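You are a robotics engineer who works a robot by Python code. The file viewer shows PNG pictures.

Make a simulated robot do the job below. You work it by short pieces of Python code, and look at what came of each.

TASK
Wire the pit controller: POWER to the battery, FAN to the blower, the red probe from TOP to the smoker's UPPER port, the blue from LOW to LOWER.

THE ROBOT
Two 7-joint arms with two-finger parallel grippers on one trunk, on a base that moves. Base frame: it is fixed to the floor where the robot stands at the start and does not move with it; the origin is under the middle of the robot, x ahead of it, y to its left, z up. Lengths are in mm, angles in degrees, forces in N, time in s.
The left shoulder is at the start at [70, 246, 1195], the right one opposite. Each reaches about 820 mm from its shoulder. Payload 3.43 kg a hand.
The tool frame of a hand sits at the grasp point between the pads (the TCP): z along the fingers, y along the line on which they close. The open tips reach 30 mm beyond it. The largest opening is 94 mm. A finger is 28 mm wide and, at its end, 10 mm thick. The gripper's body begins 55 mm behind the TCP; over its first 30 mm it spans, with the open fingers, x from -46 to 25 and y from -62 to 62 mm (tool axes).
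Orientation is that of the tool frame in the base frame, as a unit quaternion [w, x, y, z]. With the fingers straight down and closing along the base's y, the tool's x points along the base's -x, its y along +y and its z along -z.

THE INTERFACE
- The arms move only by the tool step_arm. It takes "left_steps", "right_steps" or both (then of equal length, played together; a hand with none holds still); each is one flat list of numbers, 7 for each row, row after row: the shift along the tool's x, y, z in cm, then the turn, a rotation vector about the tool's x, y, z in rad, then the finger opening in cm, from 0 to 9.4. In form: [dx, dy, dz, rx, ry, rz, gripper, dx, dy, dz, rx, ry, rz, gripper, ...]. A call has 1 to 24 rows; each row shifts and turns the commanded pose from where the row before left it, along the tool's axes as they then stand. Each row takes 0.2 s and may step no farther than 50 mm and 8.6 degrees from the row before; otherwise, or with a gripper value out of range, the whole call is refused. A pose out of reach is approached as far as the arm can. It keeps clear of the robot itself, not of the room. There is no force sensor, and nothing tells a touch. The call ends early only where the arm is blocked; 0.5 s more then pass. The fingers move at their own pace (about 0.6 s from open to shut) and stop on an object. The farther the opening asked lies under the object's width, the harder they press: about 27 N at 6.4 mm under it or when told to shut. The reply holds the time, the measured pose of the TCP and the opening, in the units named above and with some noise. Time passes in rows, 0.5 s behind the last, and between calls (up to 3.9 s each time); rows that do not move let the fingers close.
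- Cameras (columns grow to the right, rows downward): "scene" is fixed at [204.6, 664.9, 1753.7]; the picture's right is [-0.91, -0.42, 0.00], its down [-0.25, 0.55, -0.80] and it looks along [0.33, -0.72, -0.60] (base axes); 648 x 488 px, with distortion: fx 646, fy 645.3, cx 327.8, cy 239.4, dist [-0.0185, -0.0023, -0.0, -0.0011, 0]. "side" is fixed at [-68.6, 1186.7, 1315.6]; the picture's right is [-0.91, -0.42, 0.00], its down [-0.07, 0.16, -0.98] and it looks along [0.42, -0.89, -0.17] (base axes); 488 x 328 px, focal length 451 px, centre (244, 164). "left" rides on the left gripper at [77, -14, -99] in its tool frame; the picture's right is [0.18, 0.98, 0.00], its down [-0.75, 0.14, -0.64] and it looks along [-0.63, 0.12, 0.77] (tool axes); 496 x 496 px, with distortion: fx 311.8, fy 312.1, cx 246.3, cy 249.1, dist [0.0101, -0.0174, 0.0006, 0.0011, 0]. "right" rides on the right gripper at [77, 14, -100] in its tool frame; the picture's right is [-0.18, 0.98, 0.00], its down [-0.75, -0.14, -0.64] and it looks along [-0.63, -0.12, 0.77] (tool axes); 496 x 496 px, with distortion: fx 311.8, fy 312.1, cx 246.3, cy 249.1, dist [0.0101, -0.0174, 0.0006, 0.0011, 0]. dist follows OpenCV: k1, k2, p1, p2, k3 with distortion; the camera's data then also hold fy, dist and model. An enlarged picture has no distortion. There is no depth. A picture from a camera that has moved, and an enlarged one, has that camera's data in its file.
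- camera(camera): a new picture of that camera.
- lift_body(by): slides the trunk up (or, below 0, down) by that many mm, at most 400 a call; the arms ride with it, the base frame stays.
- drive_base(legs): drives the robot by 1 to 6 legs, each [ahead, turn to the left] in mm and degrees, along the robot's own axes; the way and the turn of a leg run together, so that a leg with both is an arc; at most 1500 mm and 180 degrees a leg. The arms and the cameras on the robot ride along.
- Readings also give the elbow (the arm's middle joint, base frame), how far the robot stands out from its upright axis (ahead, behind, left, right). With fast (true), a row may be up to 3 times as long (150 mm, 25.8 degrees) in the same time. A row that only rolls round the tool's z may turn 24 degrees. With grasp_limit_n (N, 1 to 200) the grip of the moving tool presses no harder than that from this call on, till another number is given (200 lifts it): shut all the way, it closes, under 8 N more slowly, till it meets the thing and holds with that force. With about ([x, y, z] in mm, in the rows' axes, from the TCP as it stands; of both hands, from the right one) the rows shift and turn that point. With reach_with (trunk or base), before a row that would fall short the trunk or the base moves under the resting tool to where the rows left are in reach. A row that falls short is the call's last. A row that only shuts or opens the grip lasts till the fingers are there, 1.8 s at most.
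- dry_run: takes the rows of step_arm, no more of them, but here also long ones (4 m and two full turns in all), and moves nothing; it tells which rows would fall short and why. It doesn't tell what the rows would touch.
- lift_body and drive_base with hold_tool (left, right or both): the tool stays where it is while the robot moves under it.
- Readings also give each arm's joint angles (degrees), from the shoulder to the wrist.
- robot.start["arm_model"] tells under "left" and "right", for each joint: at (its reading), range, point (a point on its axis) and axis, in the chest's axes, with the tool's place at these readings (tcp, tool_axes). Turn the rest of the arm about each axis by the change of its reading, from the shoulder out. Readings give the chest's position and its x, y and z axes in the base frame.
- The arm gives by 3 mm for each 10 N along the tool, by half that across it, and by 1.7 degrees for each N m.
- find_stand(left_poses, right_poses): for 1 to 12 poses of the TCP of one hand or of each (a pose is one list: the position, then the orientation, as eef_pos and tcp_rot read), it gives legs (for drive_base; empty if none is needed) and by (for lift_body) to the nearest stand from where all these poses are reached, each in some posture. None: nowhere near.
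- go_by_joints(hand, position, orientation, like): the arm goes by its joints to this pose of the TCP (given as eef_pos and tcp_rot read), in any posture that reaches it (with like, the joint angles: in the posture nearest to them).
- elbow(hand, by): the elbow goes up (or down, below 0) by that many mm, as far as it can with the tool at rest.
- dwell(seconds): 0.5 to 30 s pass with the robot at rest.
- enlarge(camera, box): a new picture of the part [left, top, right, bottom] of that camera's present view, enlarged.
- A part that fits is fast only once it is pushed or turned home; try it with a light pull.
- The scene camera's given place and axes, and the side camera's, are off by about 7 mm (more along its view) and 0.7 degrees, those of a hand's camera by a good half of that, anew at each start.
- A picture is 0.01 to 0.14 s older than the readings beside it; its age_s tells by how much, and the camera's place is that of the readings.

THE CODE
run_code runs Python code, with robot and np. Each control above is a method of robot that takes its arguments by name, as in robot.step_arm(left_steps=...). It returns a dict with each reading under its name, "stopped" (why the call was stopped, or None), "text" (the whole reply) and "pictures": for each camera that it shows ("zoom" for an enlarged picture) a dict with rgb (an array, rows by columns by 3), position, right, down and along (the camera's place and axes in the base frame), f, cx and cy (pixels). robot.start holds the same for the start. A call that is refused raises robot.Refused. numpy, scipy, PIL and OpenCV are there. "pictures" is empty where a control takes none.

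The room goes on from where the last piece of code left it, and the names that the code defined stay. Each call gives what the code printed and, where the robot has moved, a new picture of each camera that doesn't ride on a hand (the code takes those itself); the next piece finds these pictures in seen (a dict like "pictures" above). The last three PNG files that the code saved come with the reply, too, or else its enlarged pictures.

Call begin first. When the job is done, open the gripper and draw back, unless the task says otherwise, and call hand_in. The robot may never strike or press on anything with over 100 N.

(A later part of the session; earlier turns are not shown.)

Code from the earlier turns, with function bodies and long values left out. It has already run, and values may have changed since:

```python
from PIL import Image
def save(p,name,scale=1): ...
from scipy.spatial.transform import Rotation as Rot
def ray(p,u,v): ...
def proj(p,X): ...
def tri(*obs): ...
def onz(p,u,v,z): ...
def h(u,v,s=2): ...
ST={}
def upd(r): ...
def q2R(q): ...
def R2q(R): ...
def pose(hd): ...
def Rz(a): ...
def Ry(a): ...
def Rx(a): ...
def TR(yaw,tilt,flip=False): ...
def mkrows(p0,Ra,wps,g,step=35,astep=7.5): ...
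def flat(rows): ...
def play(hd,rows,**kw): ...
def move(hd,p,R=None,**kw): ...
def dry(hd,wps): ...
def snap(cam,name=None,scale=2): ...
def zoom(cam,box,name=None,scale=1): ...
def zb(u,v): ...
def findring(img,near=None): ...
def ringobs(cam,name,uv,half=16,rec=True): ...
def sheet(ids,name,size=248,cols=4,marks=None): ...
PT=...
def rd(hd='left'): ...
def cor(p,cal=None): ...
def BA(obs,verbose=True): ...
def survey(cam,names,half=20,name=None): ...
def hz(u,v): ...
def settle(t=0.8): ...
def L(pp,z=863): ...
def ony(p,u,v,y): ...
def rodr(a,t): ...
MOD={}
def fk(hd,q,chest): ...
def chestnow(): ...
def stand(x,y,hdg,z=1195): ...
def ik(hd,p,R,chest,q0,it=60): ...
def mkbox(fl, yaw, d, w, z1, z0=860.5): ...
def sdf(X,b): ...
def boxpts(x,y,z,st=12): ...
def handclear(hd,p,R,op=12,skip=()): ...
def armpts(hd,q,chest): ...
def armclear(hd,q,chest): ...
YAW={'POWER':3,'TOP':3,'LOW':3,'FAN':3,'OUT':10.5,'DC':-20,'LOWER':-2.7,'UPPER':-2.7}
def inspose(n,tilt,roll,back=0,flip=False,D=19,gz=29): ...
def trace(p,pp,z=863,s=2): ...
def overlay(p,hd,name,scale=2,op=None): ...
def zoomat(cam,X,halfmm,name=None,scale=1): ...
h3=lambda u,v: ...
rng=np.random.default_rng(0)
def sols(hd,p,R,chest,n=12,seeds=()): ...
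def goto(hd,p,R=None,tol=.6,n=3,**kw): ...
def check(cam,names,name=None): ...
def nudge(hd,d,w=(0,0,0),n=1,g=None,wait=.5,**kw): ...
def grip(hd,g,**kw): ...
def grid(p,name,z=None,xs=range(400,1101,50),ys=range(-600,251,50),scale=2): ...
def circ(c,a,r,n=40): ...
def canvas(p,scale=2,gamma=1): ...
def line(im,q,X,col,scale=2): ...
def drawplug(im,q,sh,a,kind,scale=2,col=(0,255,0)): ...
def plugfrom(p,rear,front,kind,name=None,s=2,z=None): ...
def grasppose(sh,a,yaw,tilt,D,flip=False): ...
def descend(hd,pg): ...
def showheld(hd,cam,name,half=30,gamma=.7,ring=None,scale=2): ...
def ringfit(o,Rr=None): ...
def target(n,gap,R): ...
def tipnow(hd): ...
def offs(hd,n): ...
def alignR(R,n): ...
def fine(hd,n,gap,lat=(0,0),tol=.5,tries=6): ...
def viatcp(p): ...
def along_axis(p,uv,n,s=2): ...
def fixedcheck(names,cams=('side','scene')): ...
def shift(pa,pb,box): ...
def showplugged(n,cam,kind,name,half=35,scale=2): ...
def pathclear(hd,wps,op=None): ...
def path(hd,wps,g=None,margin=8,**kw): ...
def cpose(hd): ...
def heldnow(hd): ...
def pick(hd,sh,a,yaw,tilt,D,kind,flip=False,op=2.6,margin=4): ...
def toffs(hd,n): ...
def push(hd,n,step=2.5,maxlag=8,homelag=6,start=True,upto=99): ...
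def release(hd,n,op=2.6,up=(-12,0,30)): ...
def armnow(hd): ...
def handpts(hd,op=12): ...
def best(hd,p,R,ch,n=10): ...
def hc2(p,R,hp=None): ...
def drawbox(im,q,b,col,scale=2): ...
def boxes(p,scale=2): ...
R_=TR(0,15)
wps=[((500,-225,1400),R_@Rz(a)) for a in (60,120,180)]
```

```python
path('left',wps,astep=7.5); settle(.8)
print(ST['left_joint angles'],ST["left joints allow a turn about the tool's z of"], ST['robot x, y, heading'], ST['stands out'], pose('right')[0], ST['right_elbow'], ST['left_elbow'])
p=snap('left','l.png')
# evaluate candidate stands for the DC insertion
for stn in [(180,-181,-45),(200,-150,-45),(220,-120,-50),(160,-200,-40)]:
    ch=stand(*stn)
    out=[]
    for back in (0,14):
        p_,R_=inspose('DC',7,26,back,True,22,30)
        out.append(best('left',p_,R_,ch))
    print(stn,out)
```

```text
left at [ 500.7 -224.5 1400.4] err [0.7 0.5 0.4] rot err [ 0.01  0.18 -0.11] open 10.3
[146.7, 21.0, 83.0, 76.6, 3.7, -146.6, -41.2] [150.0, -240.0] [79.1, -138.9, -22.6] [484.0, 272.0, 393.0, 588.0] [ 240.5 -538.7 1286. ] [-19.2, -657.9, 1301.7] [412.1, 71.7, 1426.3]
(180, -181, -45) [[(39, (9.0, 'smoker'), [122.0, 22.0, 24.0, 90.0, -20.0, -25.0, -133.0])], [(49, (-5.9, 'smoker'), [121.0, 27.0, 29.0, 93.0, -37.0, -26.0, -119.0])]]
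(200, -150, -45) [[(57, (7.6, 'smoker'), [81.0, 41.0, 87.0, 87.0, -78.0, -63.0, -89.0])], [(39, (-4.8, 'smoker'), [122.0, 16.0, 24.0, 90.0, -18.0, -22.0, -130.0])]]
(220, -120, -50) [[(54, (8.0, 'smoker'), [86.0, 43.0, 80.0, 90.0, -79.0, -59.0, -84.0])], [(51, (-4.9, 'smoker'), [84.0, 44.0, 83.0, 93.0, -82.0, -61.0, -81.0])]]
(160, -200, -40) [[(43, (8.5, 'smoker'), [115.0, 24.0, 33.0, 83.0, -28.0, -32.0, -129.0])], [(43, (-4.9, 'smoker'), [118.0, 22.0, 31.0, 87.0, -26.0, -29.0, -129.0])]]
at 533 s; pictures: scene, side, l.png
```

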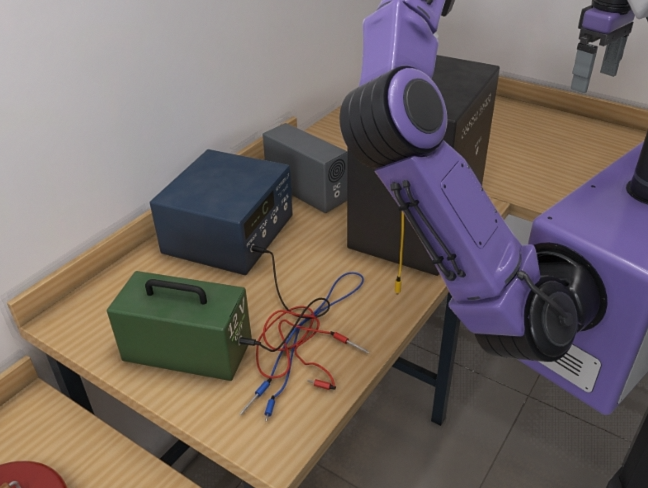

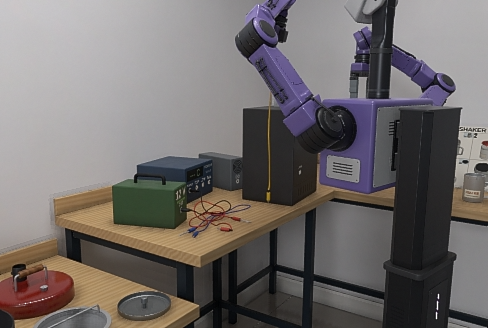

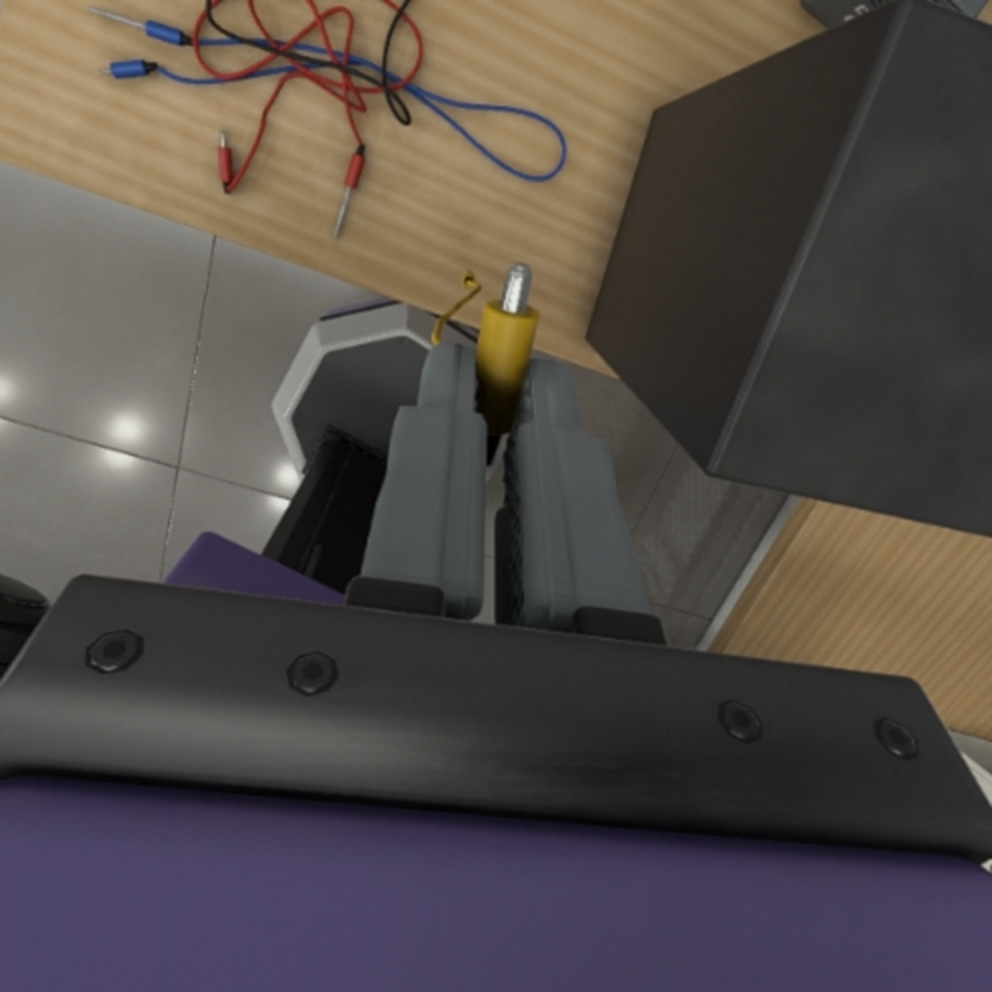

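```python
ch=stand(200,-150,-45)
hp=handpts('left',10.5)
for tilt in (2,5,7):
  for roll in (20,26,30,34,40):
    o=[]
    for back in (0,12):
        p_,R_=inspose('DC',tilt,roll,back,True,22,30)
        c=hc2(p_,R_,hp); b=best('left',p_,R_,ch,n=3)
        o.append(({k:v for k,v in c.items() if k!='neck'},b[0][1] if b else None))
    print(tilt,roll,'\n   ',o[0],'\n   ',o[1])
```

```text
2 20 
    ({'finger': (7.8, 'blower'), 'body': (-0.3, 'blower'), 'cam': (16.0, 'blower'), 'wrist': (34.7, 'smoker')}, (20.3, 'smoker')) 
    ({'finger': (19.8, 'blower'), 'body': (11.7, 'blower'), 'cam': (16.0, 'blower'), 'wrist': (23.2, 'smoker')}, (9.5, 'smoker'))
2 26 
    ({'finger': (7.8, 'blower'), 'body': (-0.3, 'blower'), 'cam': (13.4, 'ctl'), 'wrist': (40.7, 'smoker')}, (26.6, 'smoker')) 
    ({'finger': (19.8, 'blower'), 'body': (11.7, 'blower'), 'cam': (11.2, 'ctl'), 'wrist': (29.2, 'smoker')}, (15.2, 'smoker'))
2 30 
    ({'finger': (7.8, 'blower'), 'body': (-0.3, 'blower'), 'cam': (4.1, 'ctl'), 'wrist': (44.5, 'smoker')}, (30.7, 'smoker')) 
    ({'finger': (19.8, 'blower'), 'body': (11.7, 'blower'), 'cam': (2.9, 'ctl'), 'wrist': (33.0, 'smoker')}, (19.1, 'smoker'))
2 34 
    ({'finger': (7.8, 'blower'), 'body': (-0.3, 'blower'), 'cam': (-3.7, 'ctl'), 'wrist': (48.2, 'smoker')}, (36.1, 'smoker')) 
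    ({'finger': (19.8, 'blower'), 'body': (11.7, 'blower'), 'cam': (-4.1, 'ctl'), 'wrist': (36.7, 'smoker')}, (24.1, 'smoker'))
2 40 
    ({'finger': (7.8, 'blower'), 'body': (-0.3, 'blower'), 'cam': (-10.8, 'ctl'), 'wrist': (40.4, 'ctl')}, (24.4, 'ctl')) 
    ({'finger': (19.8, 'blower'), 'body': (11.7, 'blower'), 'cam': (-10.8, 'ctl'), 'wrist': (43.1, 'smoker')}, (31.3, 'smoker'))
5 20 
    ({'finger': (8.2, 'blower'), 'body': (4.2, 'blower'), 'cam': (20.3, 'blower'), 'wrist': (23.6, 'smoker')}, (9.3, 'smoker')) 
    ({'finger': (20.2, 'blower'), 'body': (10.1, 'smoker'), 'cam': (20.3, 'blower'), 'wrist': (12.1, 'smoker')}, (-2.8, 'smoker'))
5 26 
    ({'finger': (8.2, 'blower'), 'body': (4.2, 'blower'), 'cam': (11.9, 'ctl'), 'wrist': (29.6, 'smoker')}, (15.1, 'smoker')) 
    ({'finger': (20.2, 'blower'), 'body': (12.7, 'smoker'), 'cam': (14.3, 'ctl'), 'wrist': (18.1, 'smoker')}, (3.8, 'smoker'))
5 30 
    ({'finger': (8.2, 'blower'), 'body': (4.2, 'blower'), 'cam': (2.7, 'ctl'), 'wrist': (33.4, 'smoker')}, (19.1, 'smoker')) 
    ({'finger': (20.2, 'blower'), 'body': (14.4, 'smoker'), 'cam': (7.2, 'ctl'), 'wrist': (21.9, 'smoker')}, (9.3, 'smoker'))
5 34 
    ({'finger': (8.2, 'blower'), 'body': (4.2, 'blower'), 'cam': (-3.9, 'ctl'), 'wrist': (37.1, 'smoker')}, (24.6, 'smoker')) 
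    ({'finger': (20.2, 'blower'), 'body': (16.1, 'smoker'), 'cam': (-0.2, 'ctl'), 'wrist': (25.6, 'smoker')}, (13.8, 'smoker'))
5 40 
    ({'finger': (8.2, 'blower'), 'body': (4.2, 'blower'), 'cam': (-11.8, 'ctl'), 'wrist': (43.4, 'smoker')}, (30.9, 'ctl')) 
    ({'finger': (20.2, 'blower'), 'body': (16.2, 'blower'), 'cam': (-7.0, 'ctl'), 'wrist': (32.7, 'smoker')}, (21.1, 'smoker'))
7 20 
    ({'finger': (8.3, 'blower'), 'body': (7.2, 'blower'), 'cam': (23.0, 'blower'), 'wrist': (16.2, 'smoker')}, (1.3, 'smoker')) 
    ({'finger': (20.3, 'blower'), 'body': (6.2, 'smoker'), 'cam': (23.0, 'blower'), 'wrist': (4.7, 'smoker')}, (-9.9, 'smoker'))
7 26 
    ({'finger': (8.3, 'blower'), 'body': (7.2, 'blower'), 'cam': (12.5, 'ctl'), 'wrist': (22.2, 'smoker')}, (7.4, 'smoker')) 
    ({'finger': (20.3, 'blower'), 'body': (9.7, 'smoker'), 'cam': (18.3, 'ctl'), 'wrist': (10.7, 'smoker')}, (-3.8, 'smoker'))
7 30 
    ({'finger': (8.3, 'blower'), 'body': (7.2, 'blower'), 'cam': (3.8, 'ctl'), 'wrist': (26.0, 'smoker')}, (11.3, 'smoker')) 
    ({'finger': (20.3, 'blower'), 'body': (11.3, 'smoker'), 'cam': (11.3, 'ctl'), 'wrist': (14.5, 'smoker')}, (-0.4, 'smoker'))
7 34 
    ({'finger': (8.3, 'blower'), 'body': (7.2, 'blower'), 'cam': (-1.4, 'ctl'), 'wrist': (29.6, 'smoker')}, (15.3, 'smoker')) 
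    ({'finger': (20.3, 'blower'), 'body': (13.0, 'smoker'), 'cam': (4.1, 'ctl'), 'wrist': (18.2, 'smoker')}, (4.4, 'smoker'))
7 40 
    ({'finger': (8.3, 'blower'), 'body': (7.2, 'blower'), 'cam': (-9.7, 'ctl'), 'wrist': (36.3, 'smoker')}, (24.2, 'smoker')) 
    ({'finger': (20.3, 'blower'), 'body': (15.3, 'smoker'), 'cam': (-4.7, 'ctl'), 'wrist': (25.8, 'smoker')}, (14.7, 'smoker'))
at 533 s; pictures: none, as the robot has not moved
```

```python
wps=[((590,-255,1410),TR(-20,15,True))]
r=dry('left',wps)
path('left',wps,step=15); settle(.5)
print(ST['left_joint angles'])
r=upd(robot.drive_base(legs=[[0,10],[60,0]],hold_tool='left')); print(r['stopped'],ST['robot x, y, heading'],pose('left')[0],ST['left_joint angles'],pose('right')[0])
```

```text
every row is in reach
left at [ 590.3 -253.8 1408. ] err [ 0.3  1.2 -2. ] rot err [-0.09 -0.03  0.36] open 10.3
[138.1, 13.5, 84.0, 54.4, -8.5, -143.1, -77.3]
None [133.3, -152.5, -12.5] [ 589.9 -253.7 1409.2] [139.7, 6.0, 88.8, 56.6, -6.2, -140.0, -77.0] [ 365.5 -516.9 1285.1]
at 540 s; pictures: scene, side
```

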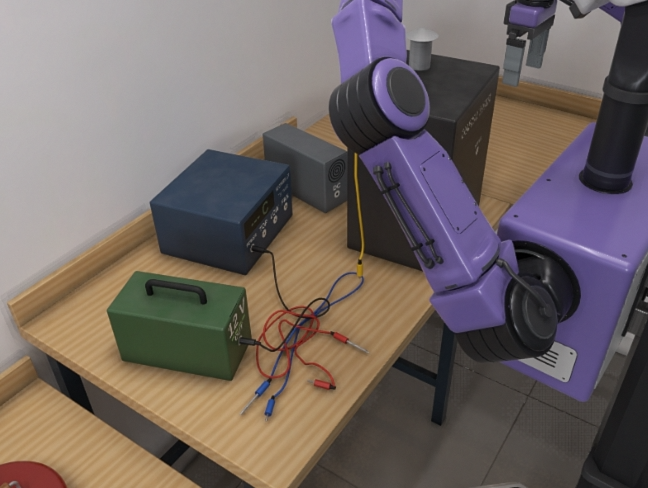

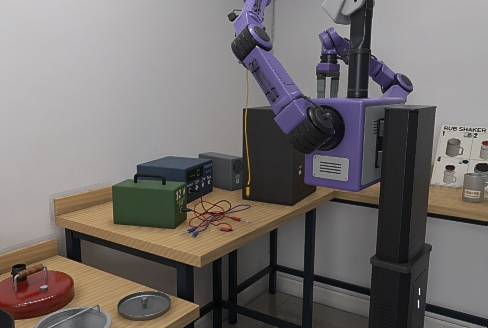

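```python
print(MOD['left']['rng'])
r=upd(robot.drive_base(legs=[[55,-8]],hold_tool='left')); print(r['stopped'],ST['robot x, y, heading'],pose('left')[0],ST['left_joint angles'],pose('right')[0])
wps=[((640,-275,1405),TR(-20,18,True))]
r=dry('left',wps)
if 'every row' in r['text']: path('left',wps,step=12)
r=upd(robot.drive_base(legs=[[0,-24]],hold_tool='left')); print(r['stopped'],ST['robot x, y, heading'],pose('left')[0],ST['left_joint angles'],pose('right')[0], ST['chest position'])
p=snap('left','l.png')
```

```text
[[ -66.  170.]
 [ -23.  147.]
 [-147.  147.]
 [   2.  144.]
 [-164.  164.]
 [-164.  164.]
 [-172.  172.]]
None [188.4, -169.5, -20.6] [ 590.5 -252.7 1409.2] [149.0, 21.0, 83.5, 77.8, 1.3, -138.0, -66.2] [ 366.9 -560.1 1285. ]
every row is in reach
left at [ 640.4 -274.6 1406.7] err [0.4 0.4 1.7] rot err [ 0.23 -0.03  0.1 ] open 10.3
None [191.4, -167.8, -44.5] [ 639.  -276.5 1405.7] [162.8, 43.8, 67.0, 92.2, 3.1, -146.2, -53.5] [ 191.  -598.3 1285.2] [189.6, -170.2, 1195.2]
at 548 s; pictures: scene, side, l.png
```

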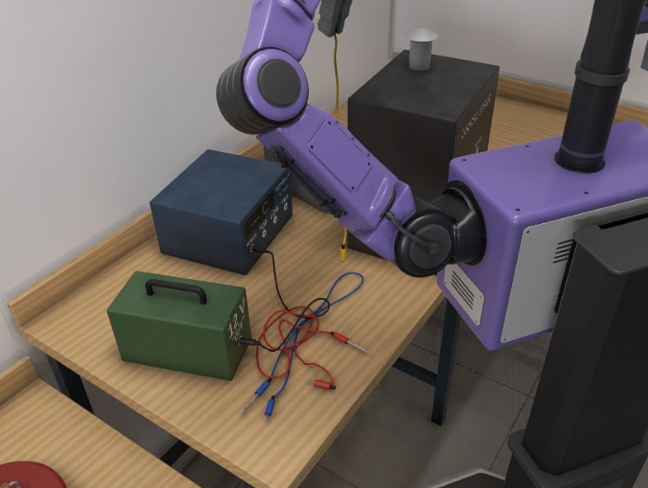

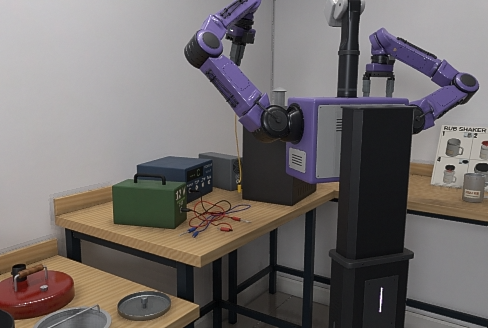

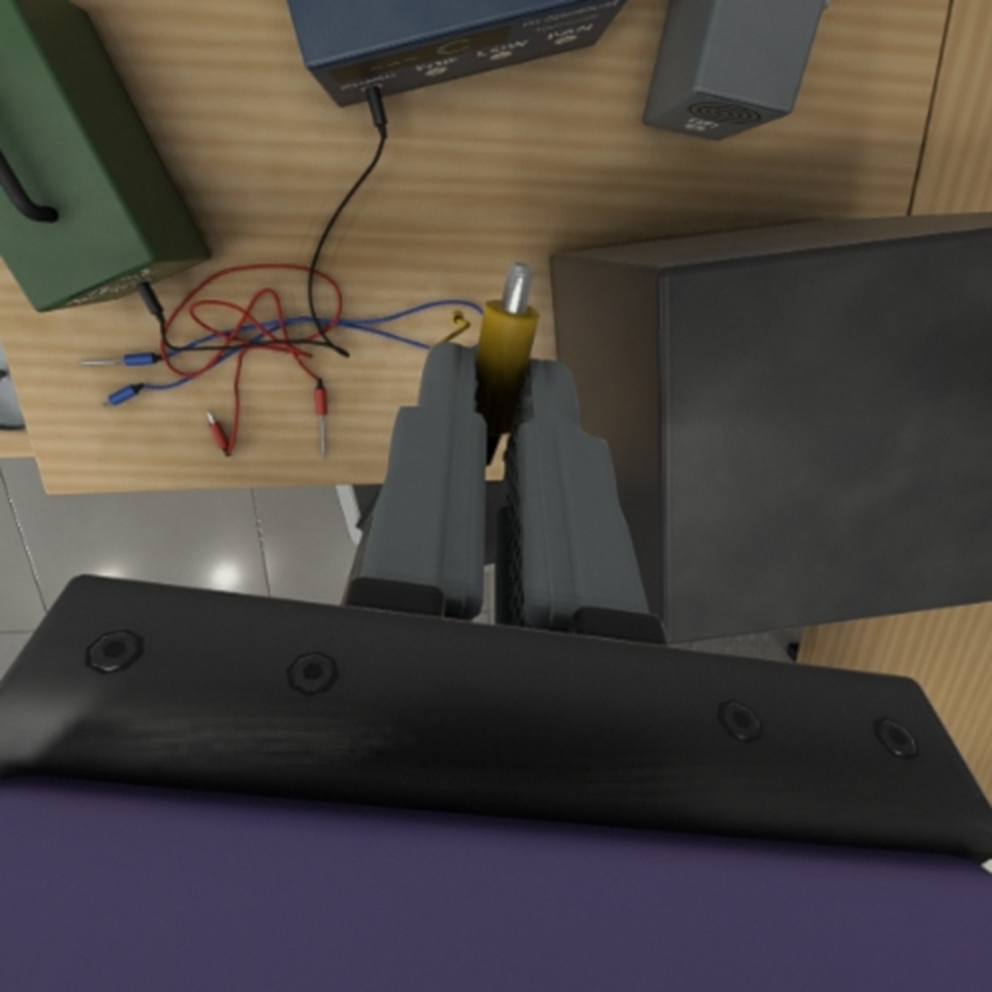

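```python
pl=snap('left'); ps=snap('scene')
try:
    boxes(pl)
except Exception as e: print(e)
```

```text
at 549 s; pictures: none, as the robot has not moved
```

```python
Image.fromarray(boxes(pl)).save('l.png')
X,e=tri((cor(pl),*h(458,320,2)),(cor(ps),344,250)); print(X,e, pose('left')[0])
z=zoomat('left',(740,-450,930),190); Image.fromarray(boxes(z)).save('z.png')
```

```text
[ 620.26 -271.35  941.87] [1.8 1.8] [ 639.  -276.5 1405.7]
at 549 s; pictures: l.png, z.png
```

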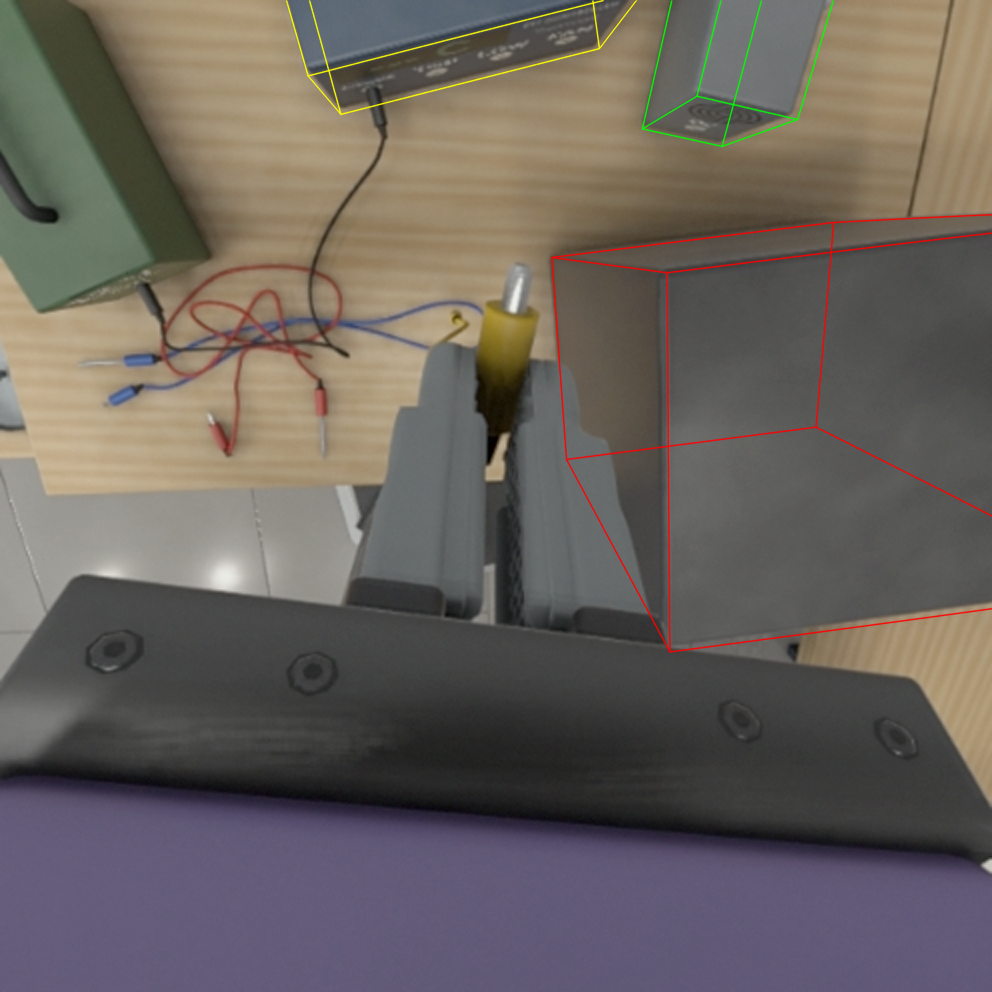

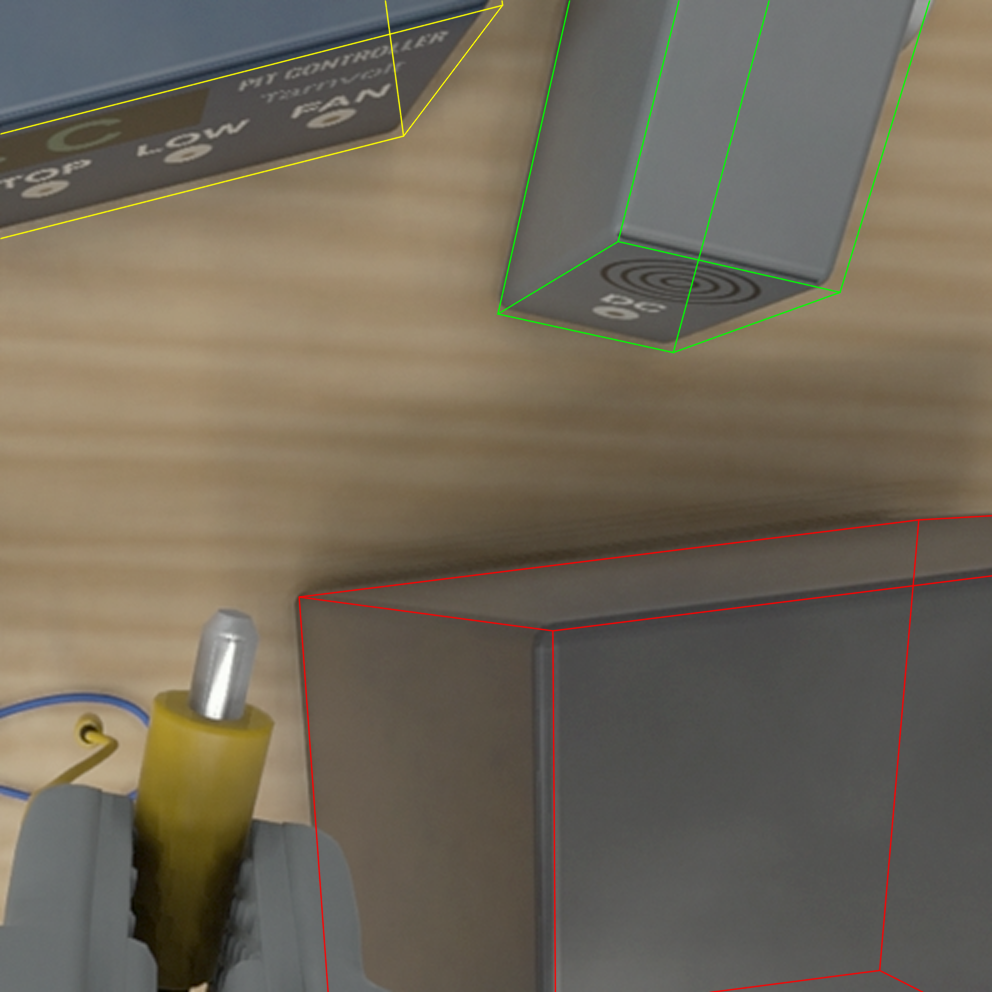

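```python
Rh=TR(-20,18,True)
wps=[((745,-305,1385),Rh),((745,-305,1352),Rh),((722,-305,1338),Rh),((690,-305,1305),Rh),((670,-305,1280),Rh)]
dry('left',wps); print(pathclear('left',wps))
path('left',wps[:1],step=10); settle(2.5)
pl=snap('left'); ps=snap('side')
path('left',wps[1:2],step=8); settle(.8)
path('left',wps[2:],step=7); settle(.8)
print(ST['left_joint angles'],armnow('left'))
pl=snap('left','l.png')
```

```text
every row is in reach
{'finger': (60.7, 'smoker'), 'body': (107.2, 'smoker'), 'neck': (166.2, 'smoker'), 'cam': (191.8, 'smoker'), 'wrist': (203.7, 'smoker')}
left at [ 745.5 -305.6 1384.9] err [ 0.5 -0.6 -0.1] rot err [-0.16  0.02 -0.32] open 10.3
left at [ 744.7 -304.1 1353. ] err [-0.3  0.9  1. ] rot err [ 0.42  0.17 -0.11] open 10.3
left at [ 670.7 -304.7 1280.1] err [0.7 0.3 0.1] rot err [-0.2  -0.09 -0.21] open 10.3
[143.1, 54.7, 74.9, 109.5, -23.2, -129.7, -56.9] (196.4, 'smoker')
at 561 s; pictures: scene, side, l.png
```

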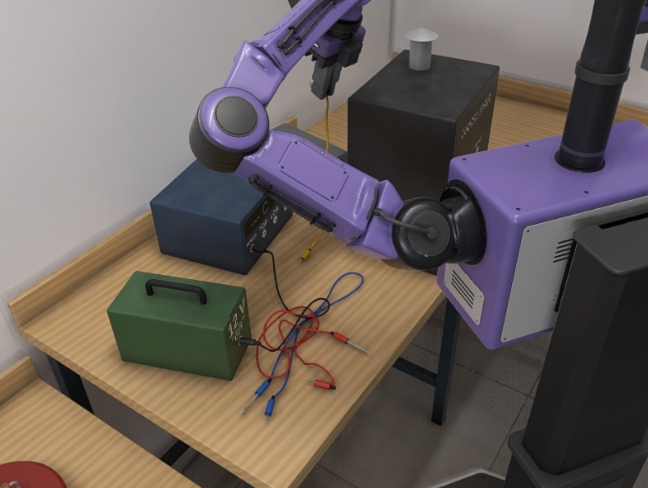

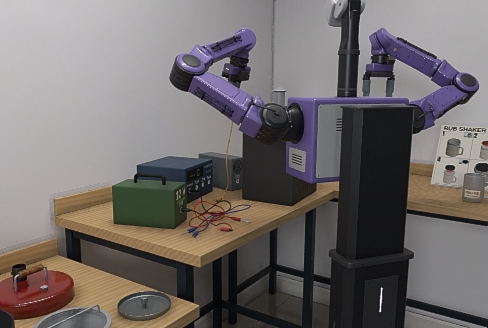

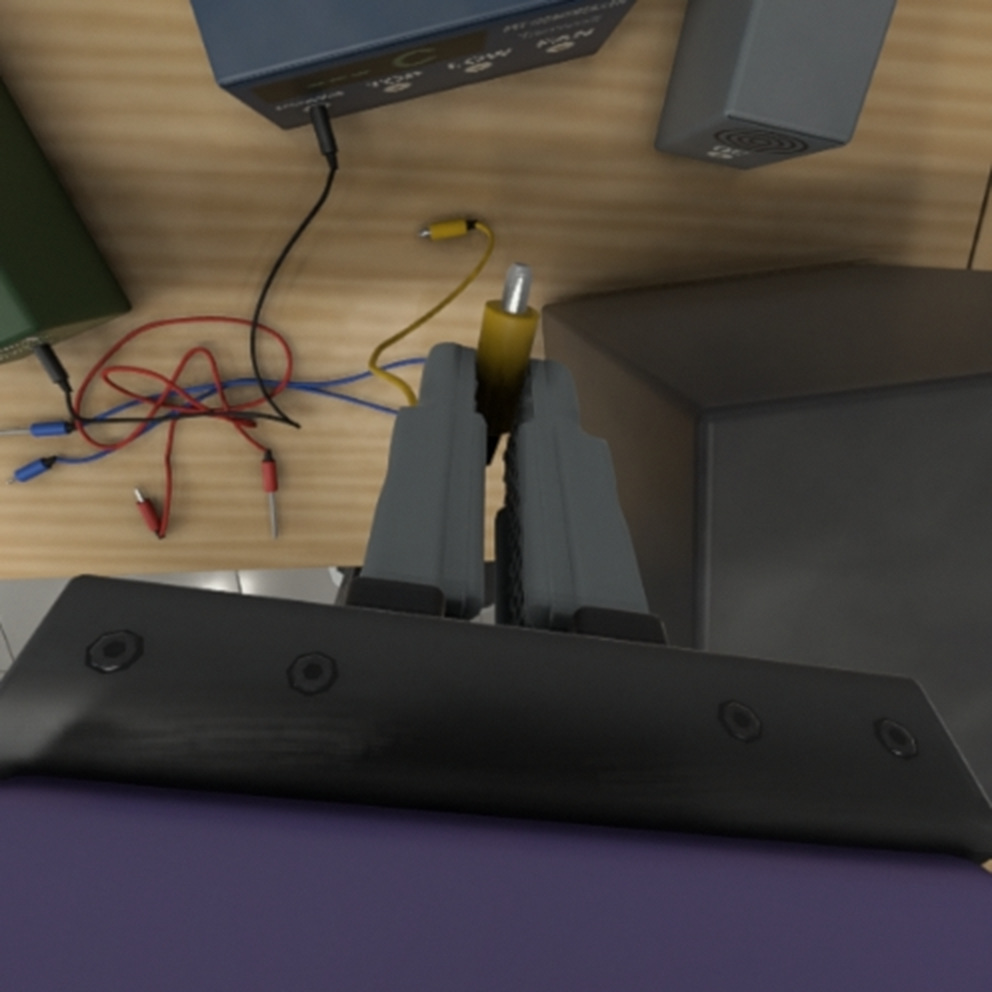

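```python
wps=[((610,-295,1283),Rh),((572,-290,1288),Rh)]
dry('left',wps)
path('left',wps,step=8); settle(.8)
print(ST['left_joint angles'],armnow('left'))
pl=snap('left','l.png')
```

```text
every row is in reach
left at [ 570.3 -291.7 1286.8] err [-1.7 -1.7 -1.2] rot err [0.12 0.11 0.19] open 10.3
[153.1, 50.0, 75.4, 118.9, -10.9, -128.4, -43.8] (204.5, 'smoker')
at 566 s; pictures: scene, side, l.png
```

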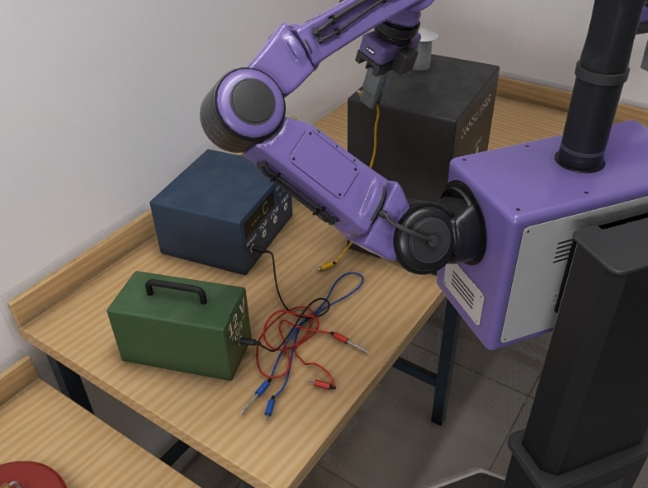

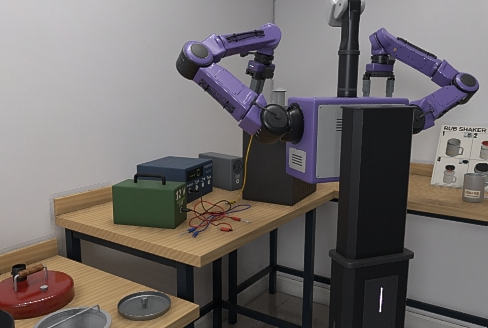

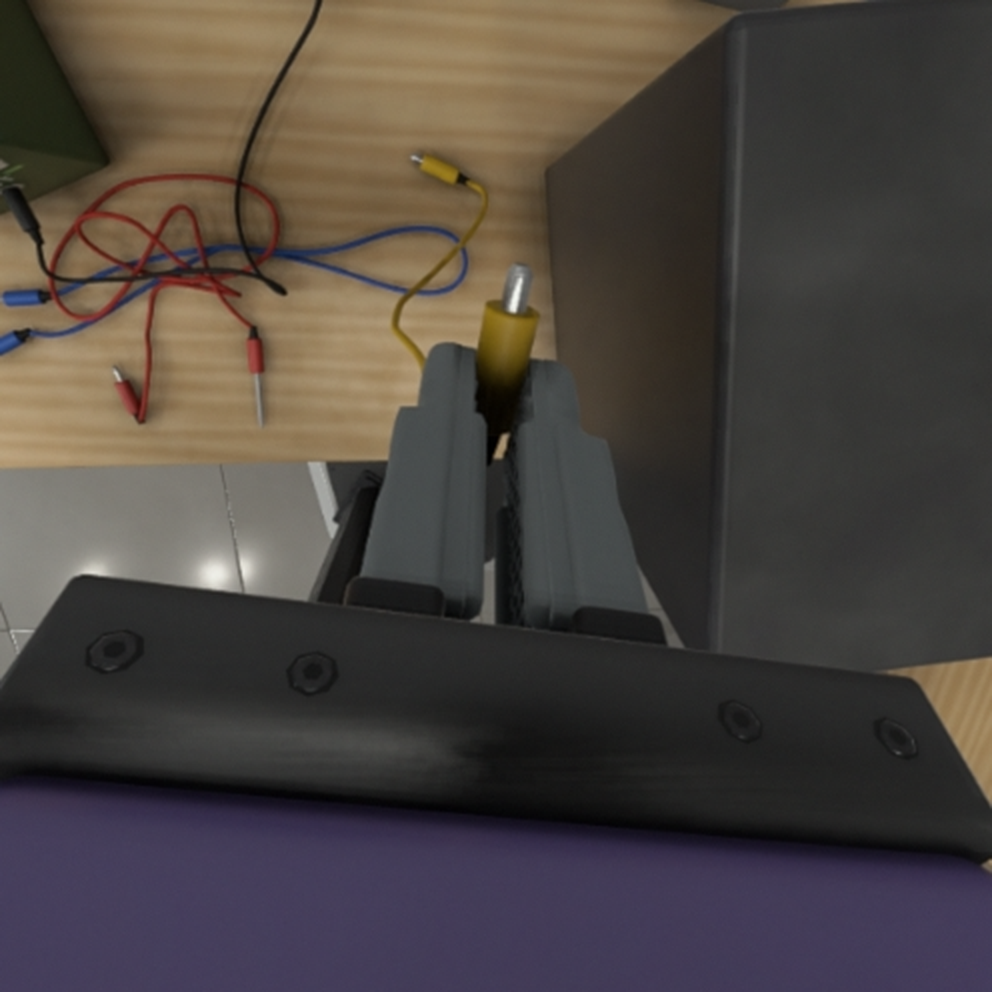

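```python
wps=[((640,-285,1300),Rh),((690,-285,1385),Rh),((770,-295,1385),Rh)]
dry('left',wps)
path('left',wps,step=10); settle(3)
path('left',[((770,-295,1346),Rh)],step=6); settle(.8)
z1=zoomat('left',(750,-290,880),60,'l.png')
z2=zoomat('scene',(750,-290,890),70,'s.png')
```

```text
every row is in reach
left at [ 771.1 -294.2 1385.3] err [1.1 0.8 0.3] rot err [-0.11 -0.56  0.17] open 10.3
left at [ 769.4 -296.3 1347.5] err [-0.6 -1.3  1.5] rot err [-0.33 -0.18 -0.22] open 10.3
at 582 s; pictures: scene, side, l.png, s.png
```

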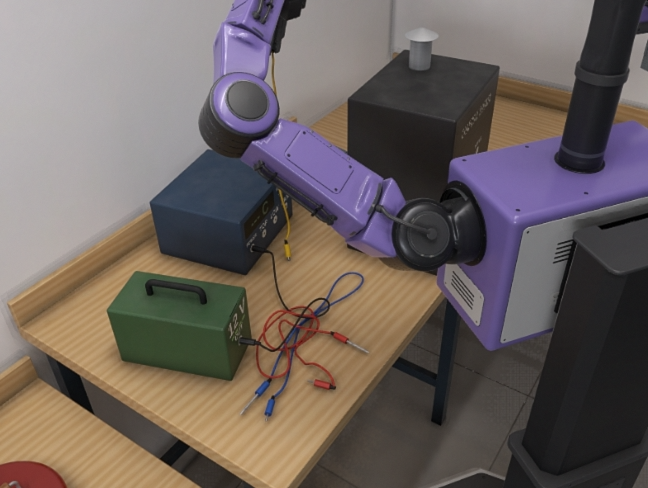

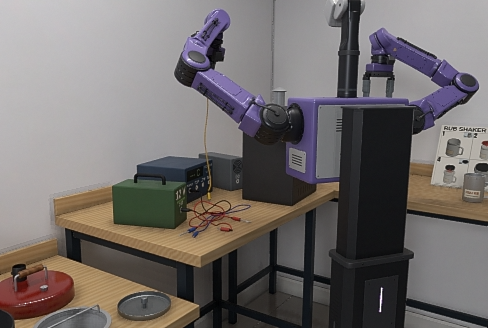

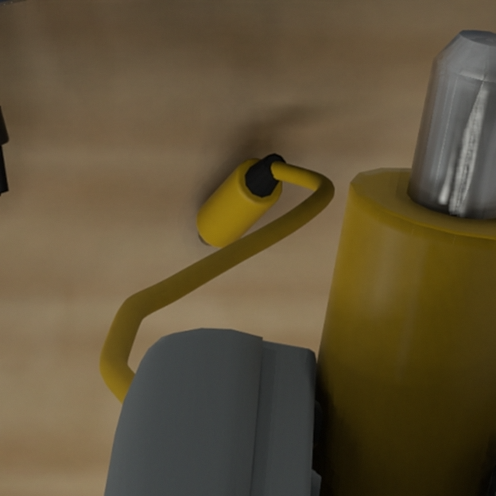

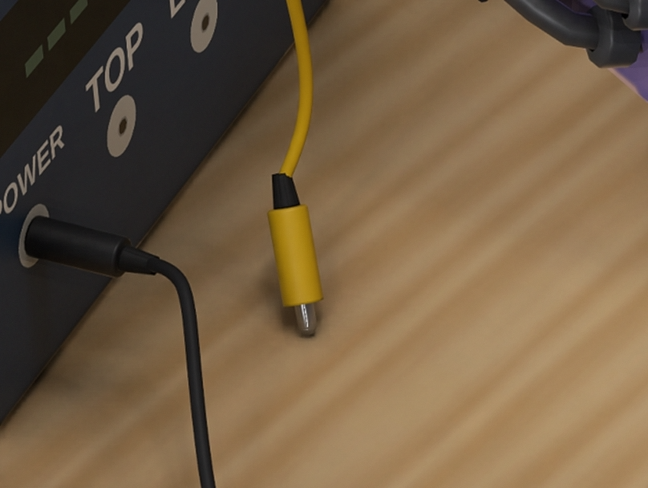

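```python
path('left',[((700,-282,1346),Rh),((680,-278,1338),Rh)],step=6); settle(.8)
z1=zoomat('left',(735,-290,880),70,'l.png')
z2=zoomat('scene',(735,-290,890),70,'s.png')
```

```text
left at [ 678.7 -276.7 1338.6] err [-1.3  1.3  0.6] rot err [ 0.03  0.58 -0.19] open 10.3
at 587 s; pictures: scene, side, l.png, s.png
```

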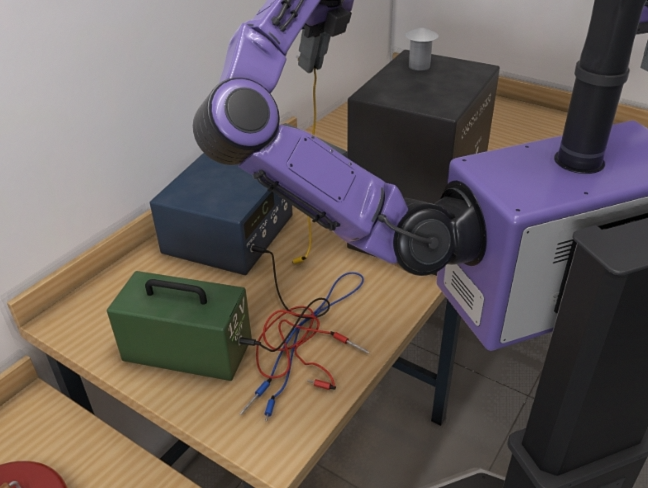

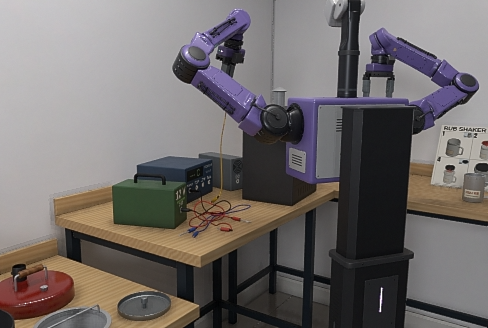

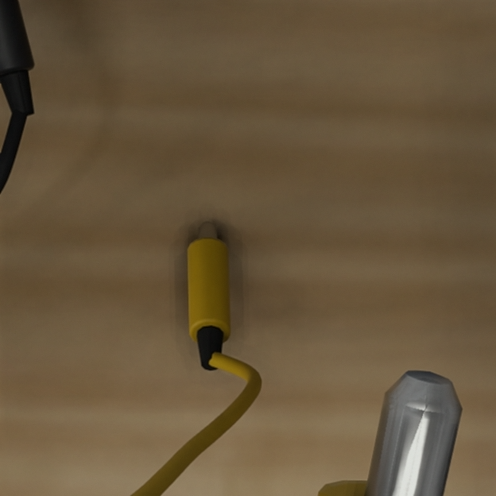

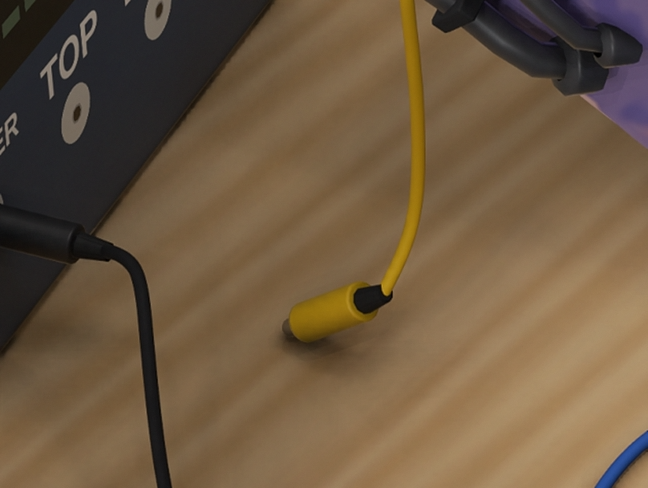

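```python
path('left',[((662,-275,1305),Rh),((655,-290,1280),Rh)],step=6); settle(.5)
R1=Rot.from_rotvec(Rz(-19.5)[:,0]*np.radians(-20)).as_matrix()@TR(-19.5,22,True)
wps=[((670,-330,1230),Rh),((690,-375,1130),R1)]
print(pathclear('left',wps)); dry('left',wps)
ch=chestnow()
for p_,R_ in wps: print(best('left',p_,R_,ch,n=3))
pl=snap('left','l.png')
```

```text
left at [ 654.7 -290.3 1278.7] err [-0.3 -0.3 -1.3] rot err [ 0.14 -0.01 -0.03] open 10.3
{'finger': (2.9, 'smoker'), 'body': (-18.5, 'smoker'), 'neck': (20.3, 'smoker'), 'cam': (71.7, 'smoker'), 'wrist': (57.2, 'smoker')}
every row is in reach
[(32, (141.7, 'smoker'), [135.0, 54.0, 77.0, 112.0, -32.0, -123.0, -57.0])]
[(22, (50.1, 'smoker'), [130.0, 62.0, 64.0, 122.0, -67.0, -80.0, -68.0])]
at 590 s; pictures: scene, side, l.png
```

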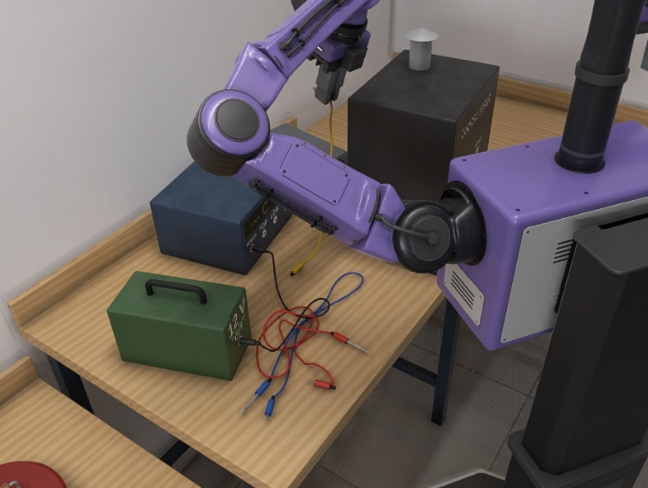

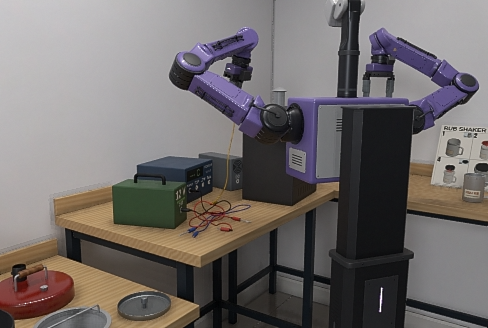

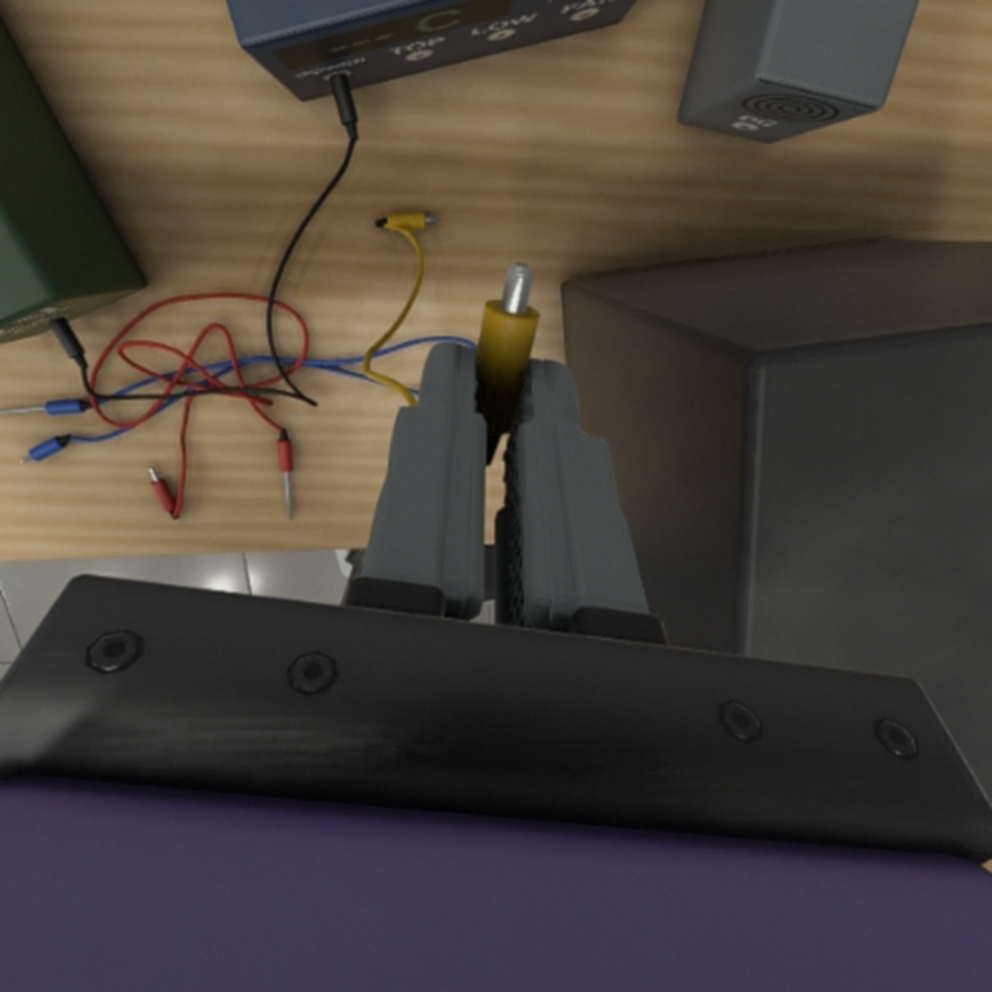

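```python
hp=handpts('left',10.5); ch=chestnow()
Cc=np.array([77,-14,-99.]); al=np.array([-.63,.12,.77]); rt=np.array([.18,.98,0]); dn=np.array([-.75,.14,-.64])
nrm=-Rz(YAW['DC'])[:,0]; res=[]
for i in range(6000):
    yaw=rng.uniform(-90,0); tilt=rng.uniform(0,45); roll=rng.uniform(-10,45)
    R_=Rot.from_rotvec(Rz(yaw)[:,0]*np.radians(-roll)).as_matrix()@TR(yaw,tilt,True)
    c=np.array([rng.uniform(670,740),rng.uniform(-500,-370),rng.uniform(1000,1150)]); p_=c-R_@Cc
    if p_[2]<930: continue
    d=R_.T@(PT['DC']-c); u=d@rt/(d@al)*312; v=d@dn/(d@al)*312
    if d@al<0 or abs(u)>220 or v<-220 or v>(-20 if abs(u)>50 else -125): continue
    D_=c-PT['DC']; gr=np.degrees(np.arcsin(D_@nrm/np.linalg.norm(D_)))
    if gr<15: continue
    cl=min(hc2(p_,R_,hp).values())
    if cl[0]<14: continue
    res.append((round(gr,1),round(np.linalg.norm(D_)),np.round([yaw,tilt,roll]),np.round(p_),cl,round(u),round(v),np.round(D_@Rz(YAW['DC']))))
res.sort(key=lambda r:-r[0]/r[1])
print(len(res))
for r in res[:14]: print(r)
```

```text
0
at 590 s; pictures: none, as the robot has not moved
```

```python
res=[]; cnt=[0,0,0]
for i in range(60000):
    yaw=rng.uniform(-110,10); tilt=rng.uniform(0,60); roll=rng.uniform(-20,60)
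    R_=Rot.from_rotvec(Rz(yaw)[:,0]*np.radians(-roll)).as_matrix()@TR(yaw,tilt,True)
    c=np.array([rng.uniform(640,750),rng.uniform(-500,-280),rng.uniform(1000,1200)]); p_=c-R_@Cc
    if p_[2]<930: continue
    d=R_.T@(PT['DC']-c); u=d@rt/(d@al)*312; v=d@dn/(d@al)*312
    if d@al<0 or abs(u)>220 or v<-220 or v>(20 if abs(u)>70 else -125): continue
    cnt[0]+=1
    D_=c-PT['DC']; gr=np.degrees(np.arcsin(D_@nrm/np.linalg.norm(D_)))
    if gr<12: continue
    cnt[1]+=1
    if cnt[1]>2500: break
    cl=min(hc2(p_,R_,hp).values())
    if cl[0]<14: continue
    res.append((round(gr,1),round(np.linalg.norm(D_)),np.round([yaw,tilt,roll]),np.round(p_),cl,round(u),round(v),np.round(D_@Rz(YAW['DC']))))
res.sort(key=lambda r:-r[0]/r[1]**1.5)
print(len(res),cnt)
for r in res[:16]: print(r)
```

```text
175 [3415, 2501, 0]
(np.float64(12.9), 167, array([-108.,   23.,   -7.]), array([ 731., -428.,  937.]), (19.1, 'smoker'), -45, -203, array([-37.,  42., 157.]))
(np.float64(26.9), 273, array([-26.,  60.,   7.]), array([ 720., -328.,  931.]), (21.5, 'smoker'), 208, -83, array([-124.,  197.,  143.]))
(np.float64(20.5), 230, array([-71.,  57., -19.]), array([ 754., -368.,  935.]), (27.9, 'smoker'), 128, -193, array([-80., 154., 150.]))
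(np.float64(22.3), 244, array([-107.,   55.,  -19.]), array([ 722., -370.,  942.]), (28.6, 'ctl'), -56, -174, array([-93., 162., 158.]))
(np.float64(26.0), 277, array([-67.,  51., -16.]), array([ 709., -342.,  975.]), (29.9, 'smoker'), 90, -203, array([-121.,  156.,  194.]))
(np.float64(27.1), 290, array([-89.,  55., -17.]), array([ 693., -353.,  988.]), (17.1, 'smoker'), -18, -163, array([-132.,  158.,  205.]))
(np.float64(22.0), 256, array([-79.,  57., -10.]), array([ 722., -357.,  948.]), (37.2, 'smoker'), 37, -195, array([-96., 170., 165.]))
(np.float64(24.7), 277, array([-42.,  54.,   5.]), array([ 701., -343.,  960.]), (14.0, 'smoker'), 127, -148, array([-116.,  179.,  177.]))
(np.float64(24.0), 276, array([-57.,  60.,  -8.]), array([ 727., -331.,  950.]), (39.9, 'smoker'), 134, -176, array([-112.,  190.,  166.]))
(np.float64(30.1), 323, array([-62.,  52.,  -6.]), array([ 660., -317.,  995.]), (22.3, 'smoker'), 44, -218, array([-162.,  178.,  215.]))
(np.float64(27.6), 305, array([-48.,  50.,  -5.]), array([ 681., -324.,  987.]), (29.4, 'smoker'), 121, -191, array([-141.,  172.,  208.]))
(np.float64(30.4), 326, array([-92.,  50., -15.]), array([ 662., -315.,  998.]), (27.0, 'smoker'), -61, -210, array([-165.,  178.,  218.]))
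(np.float64(29.4), 321, array([-79.,  59., -19.]), array([ 684., -334., 1007.]), (21.0, 'smoker'), 15, -153, array([-158.,  172.,  220.]))
(np.float64(21.4), 260, array([-107.,   39.,  -14.]), array([ 708., -368.,  984.]), (18.2, 'smoker'), -62, -197, array([-95., 125., 208.]))
(np.float64(21.8), 269, array([-110.,   40.,   -8.]), array([ 693., -357.,  987.]), (14.6, 'smoker'), -111, -206, array([-100.,  133.,  211.]))
(np.float64(23.7), 289, array([-110.,   48.,  -15.]), array([ 694., -351.,  992.]), (14.9, 'smoker'), -88, -162, array([-116.,  157.,  213.]))
at 590 s; pictures: none, as the robot has not moved
```

```python
def TRR(yaw,tilt,roll,flip=True): return Rot.from_rotvec(Rz(yaw)[:,0]*np.radians(-roll)).as_matrix()@TR(yaw,tilt,flip)
wps=[((700,-310,1220),TRR(-30,25,0)),((715,-335,1100),TRR(-45,40,0)),((722,-352,1000),TRR(-55,50,-3))]
print(pathclear('left',wps)); r=dry('left',wps)
for p_,R_ in wps: print(best('left',p_,R_,chestnow(),n=3))
if 'every row' in r['text']:
    path('left',wps[:2],step=12); settle(1); print(ST['left_joint angles'],armnow('left'),ST['chest position'])
    o1=check('left',['LOW','FAN','DC'],'l.png')
```

```text
{'finger': (43.7, 'smoker'), 'body': (12.4, 'smoker'), 'neck': (55.5, 'smoker'), 'cam': (59.6, 'smoker'), 'wrist': (74.9, 'smoker')}
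every row is in reach
[(25, (142.2, 'smoker'), [134.0, 63.0, 77.0, 119.0, -45.0, -117.0, -73.0])]
[(10, (65.7, 'smoker'), [96.0, 76.0, 94.0, 134.0, -90.0, -89.0, -92.0])]
[(10, (73.6, 'smoker'), [96.0, 77.0, 70.0, 134.0, -131.0, -61.0, -96.0])]
left at [ 716.5 -336.2 1100.6] err [ 1.5 -1.2  0.6] rot err [0.16 0.09 0.01] open 10.3
[116.9, 75.0, 72.2, 133.7, -90.1, -84.1, -92.6] (66.2, 'smoker') [191.0, -168.7, 1194.8]
view 299 [('LOW', [-30.0, 26.0]), ('FAN', [-34.0, 29.0]), ('DC', [-36.0, 29.0])]
    LOW miss mm [-0.24  2.92 -0.28]
    FAN miss mm [-0.08  3.09 -0.78]
    DC miss mm [-0.12  2.67 -1.53]
at 595 s; pictures: scene, side, l.png
```

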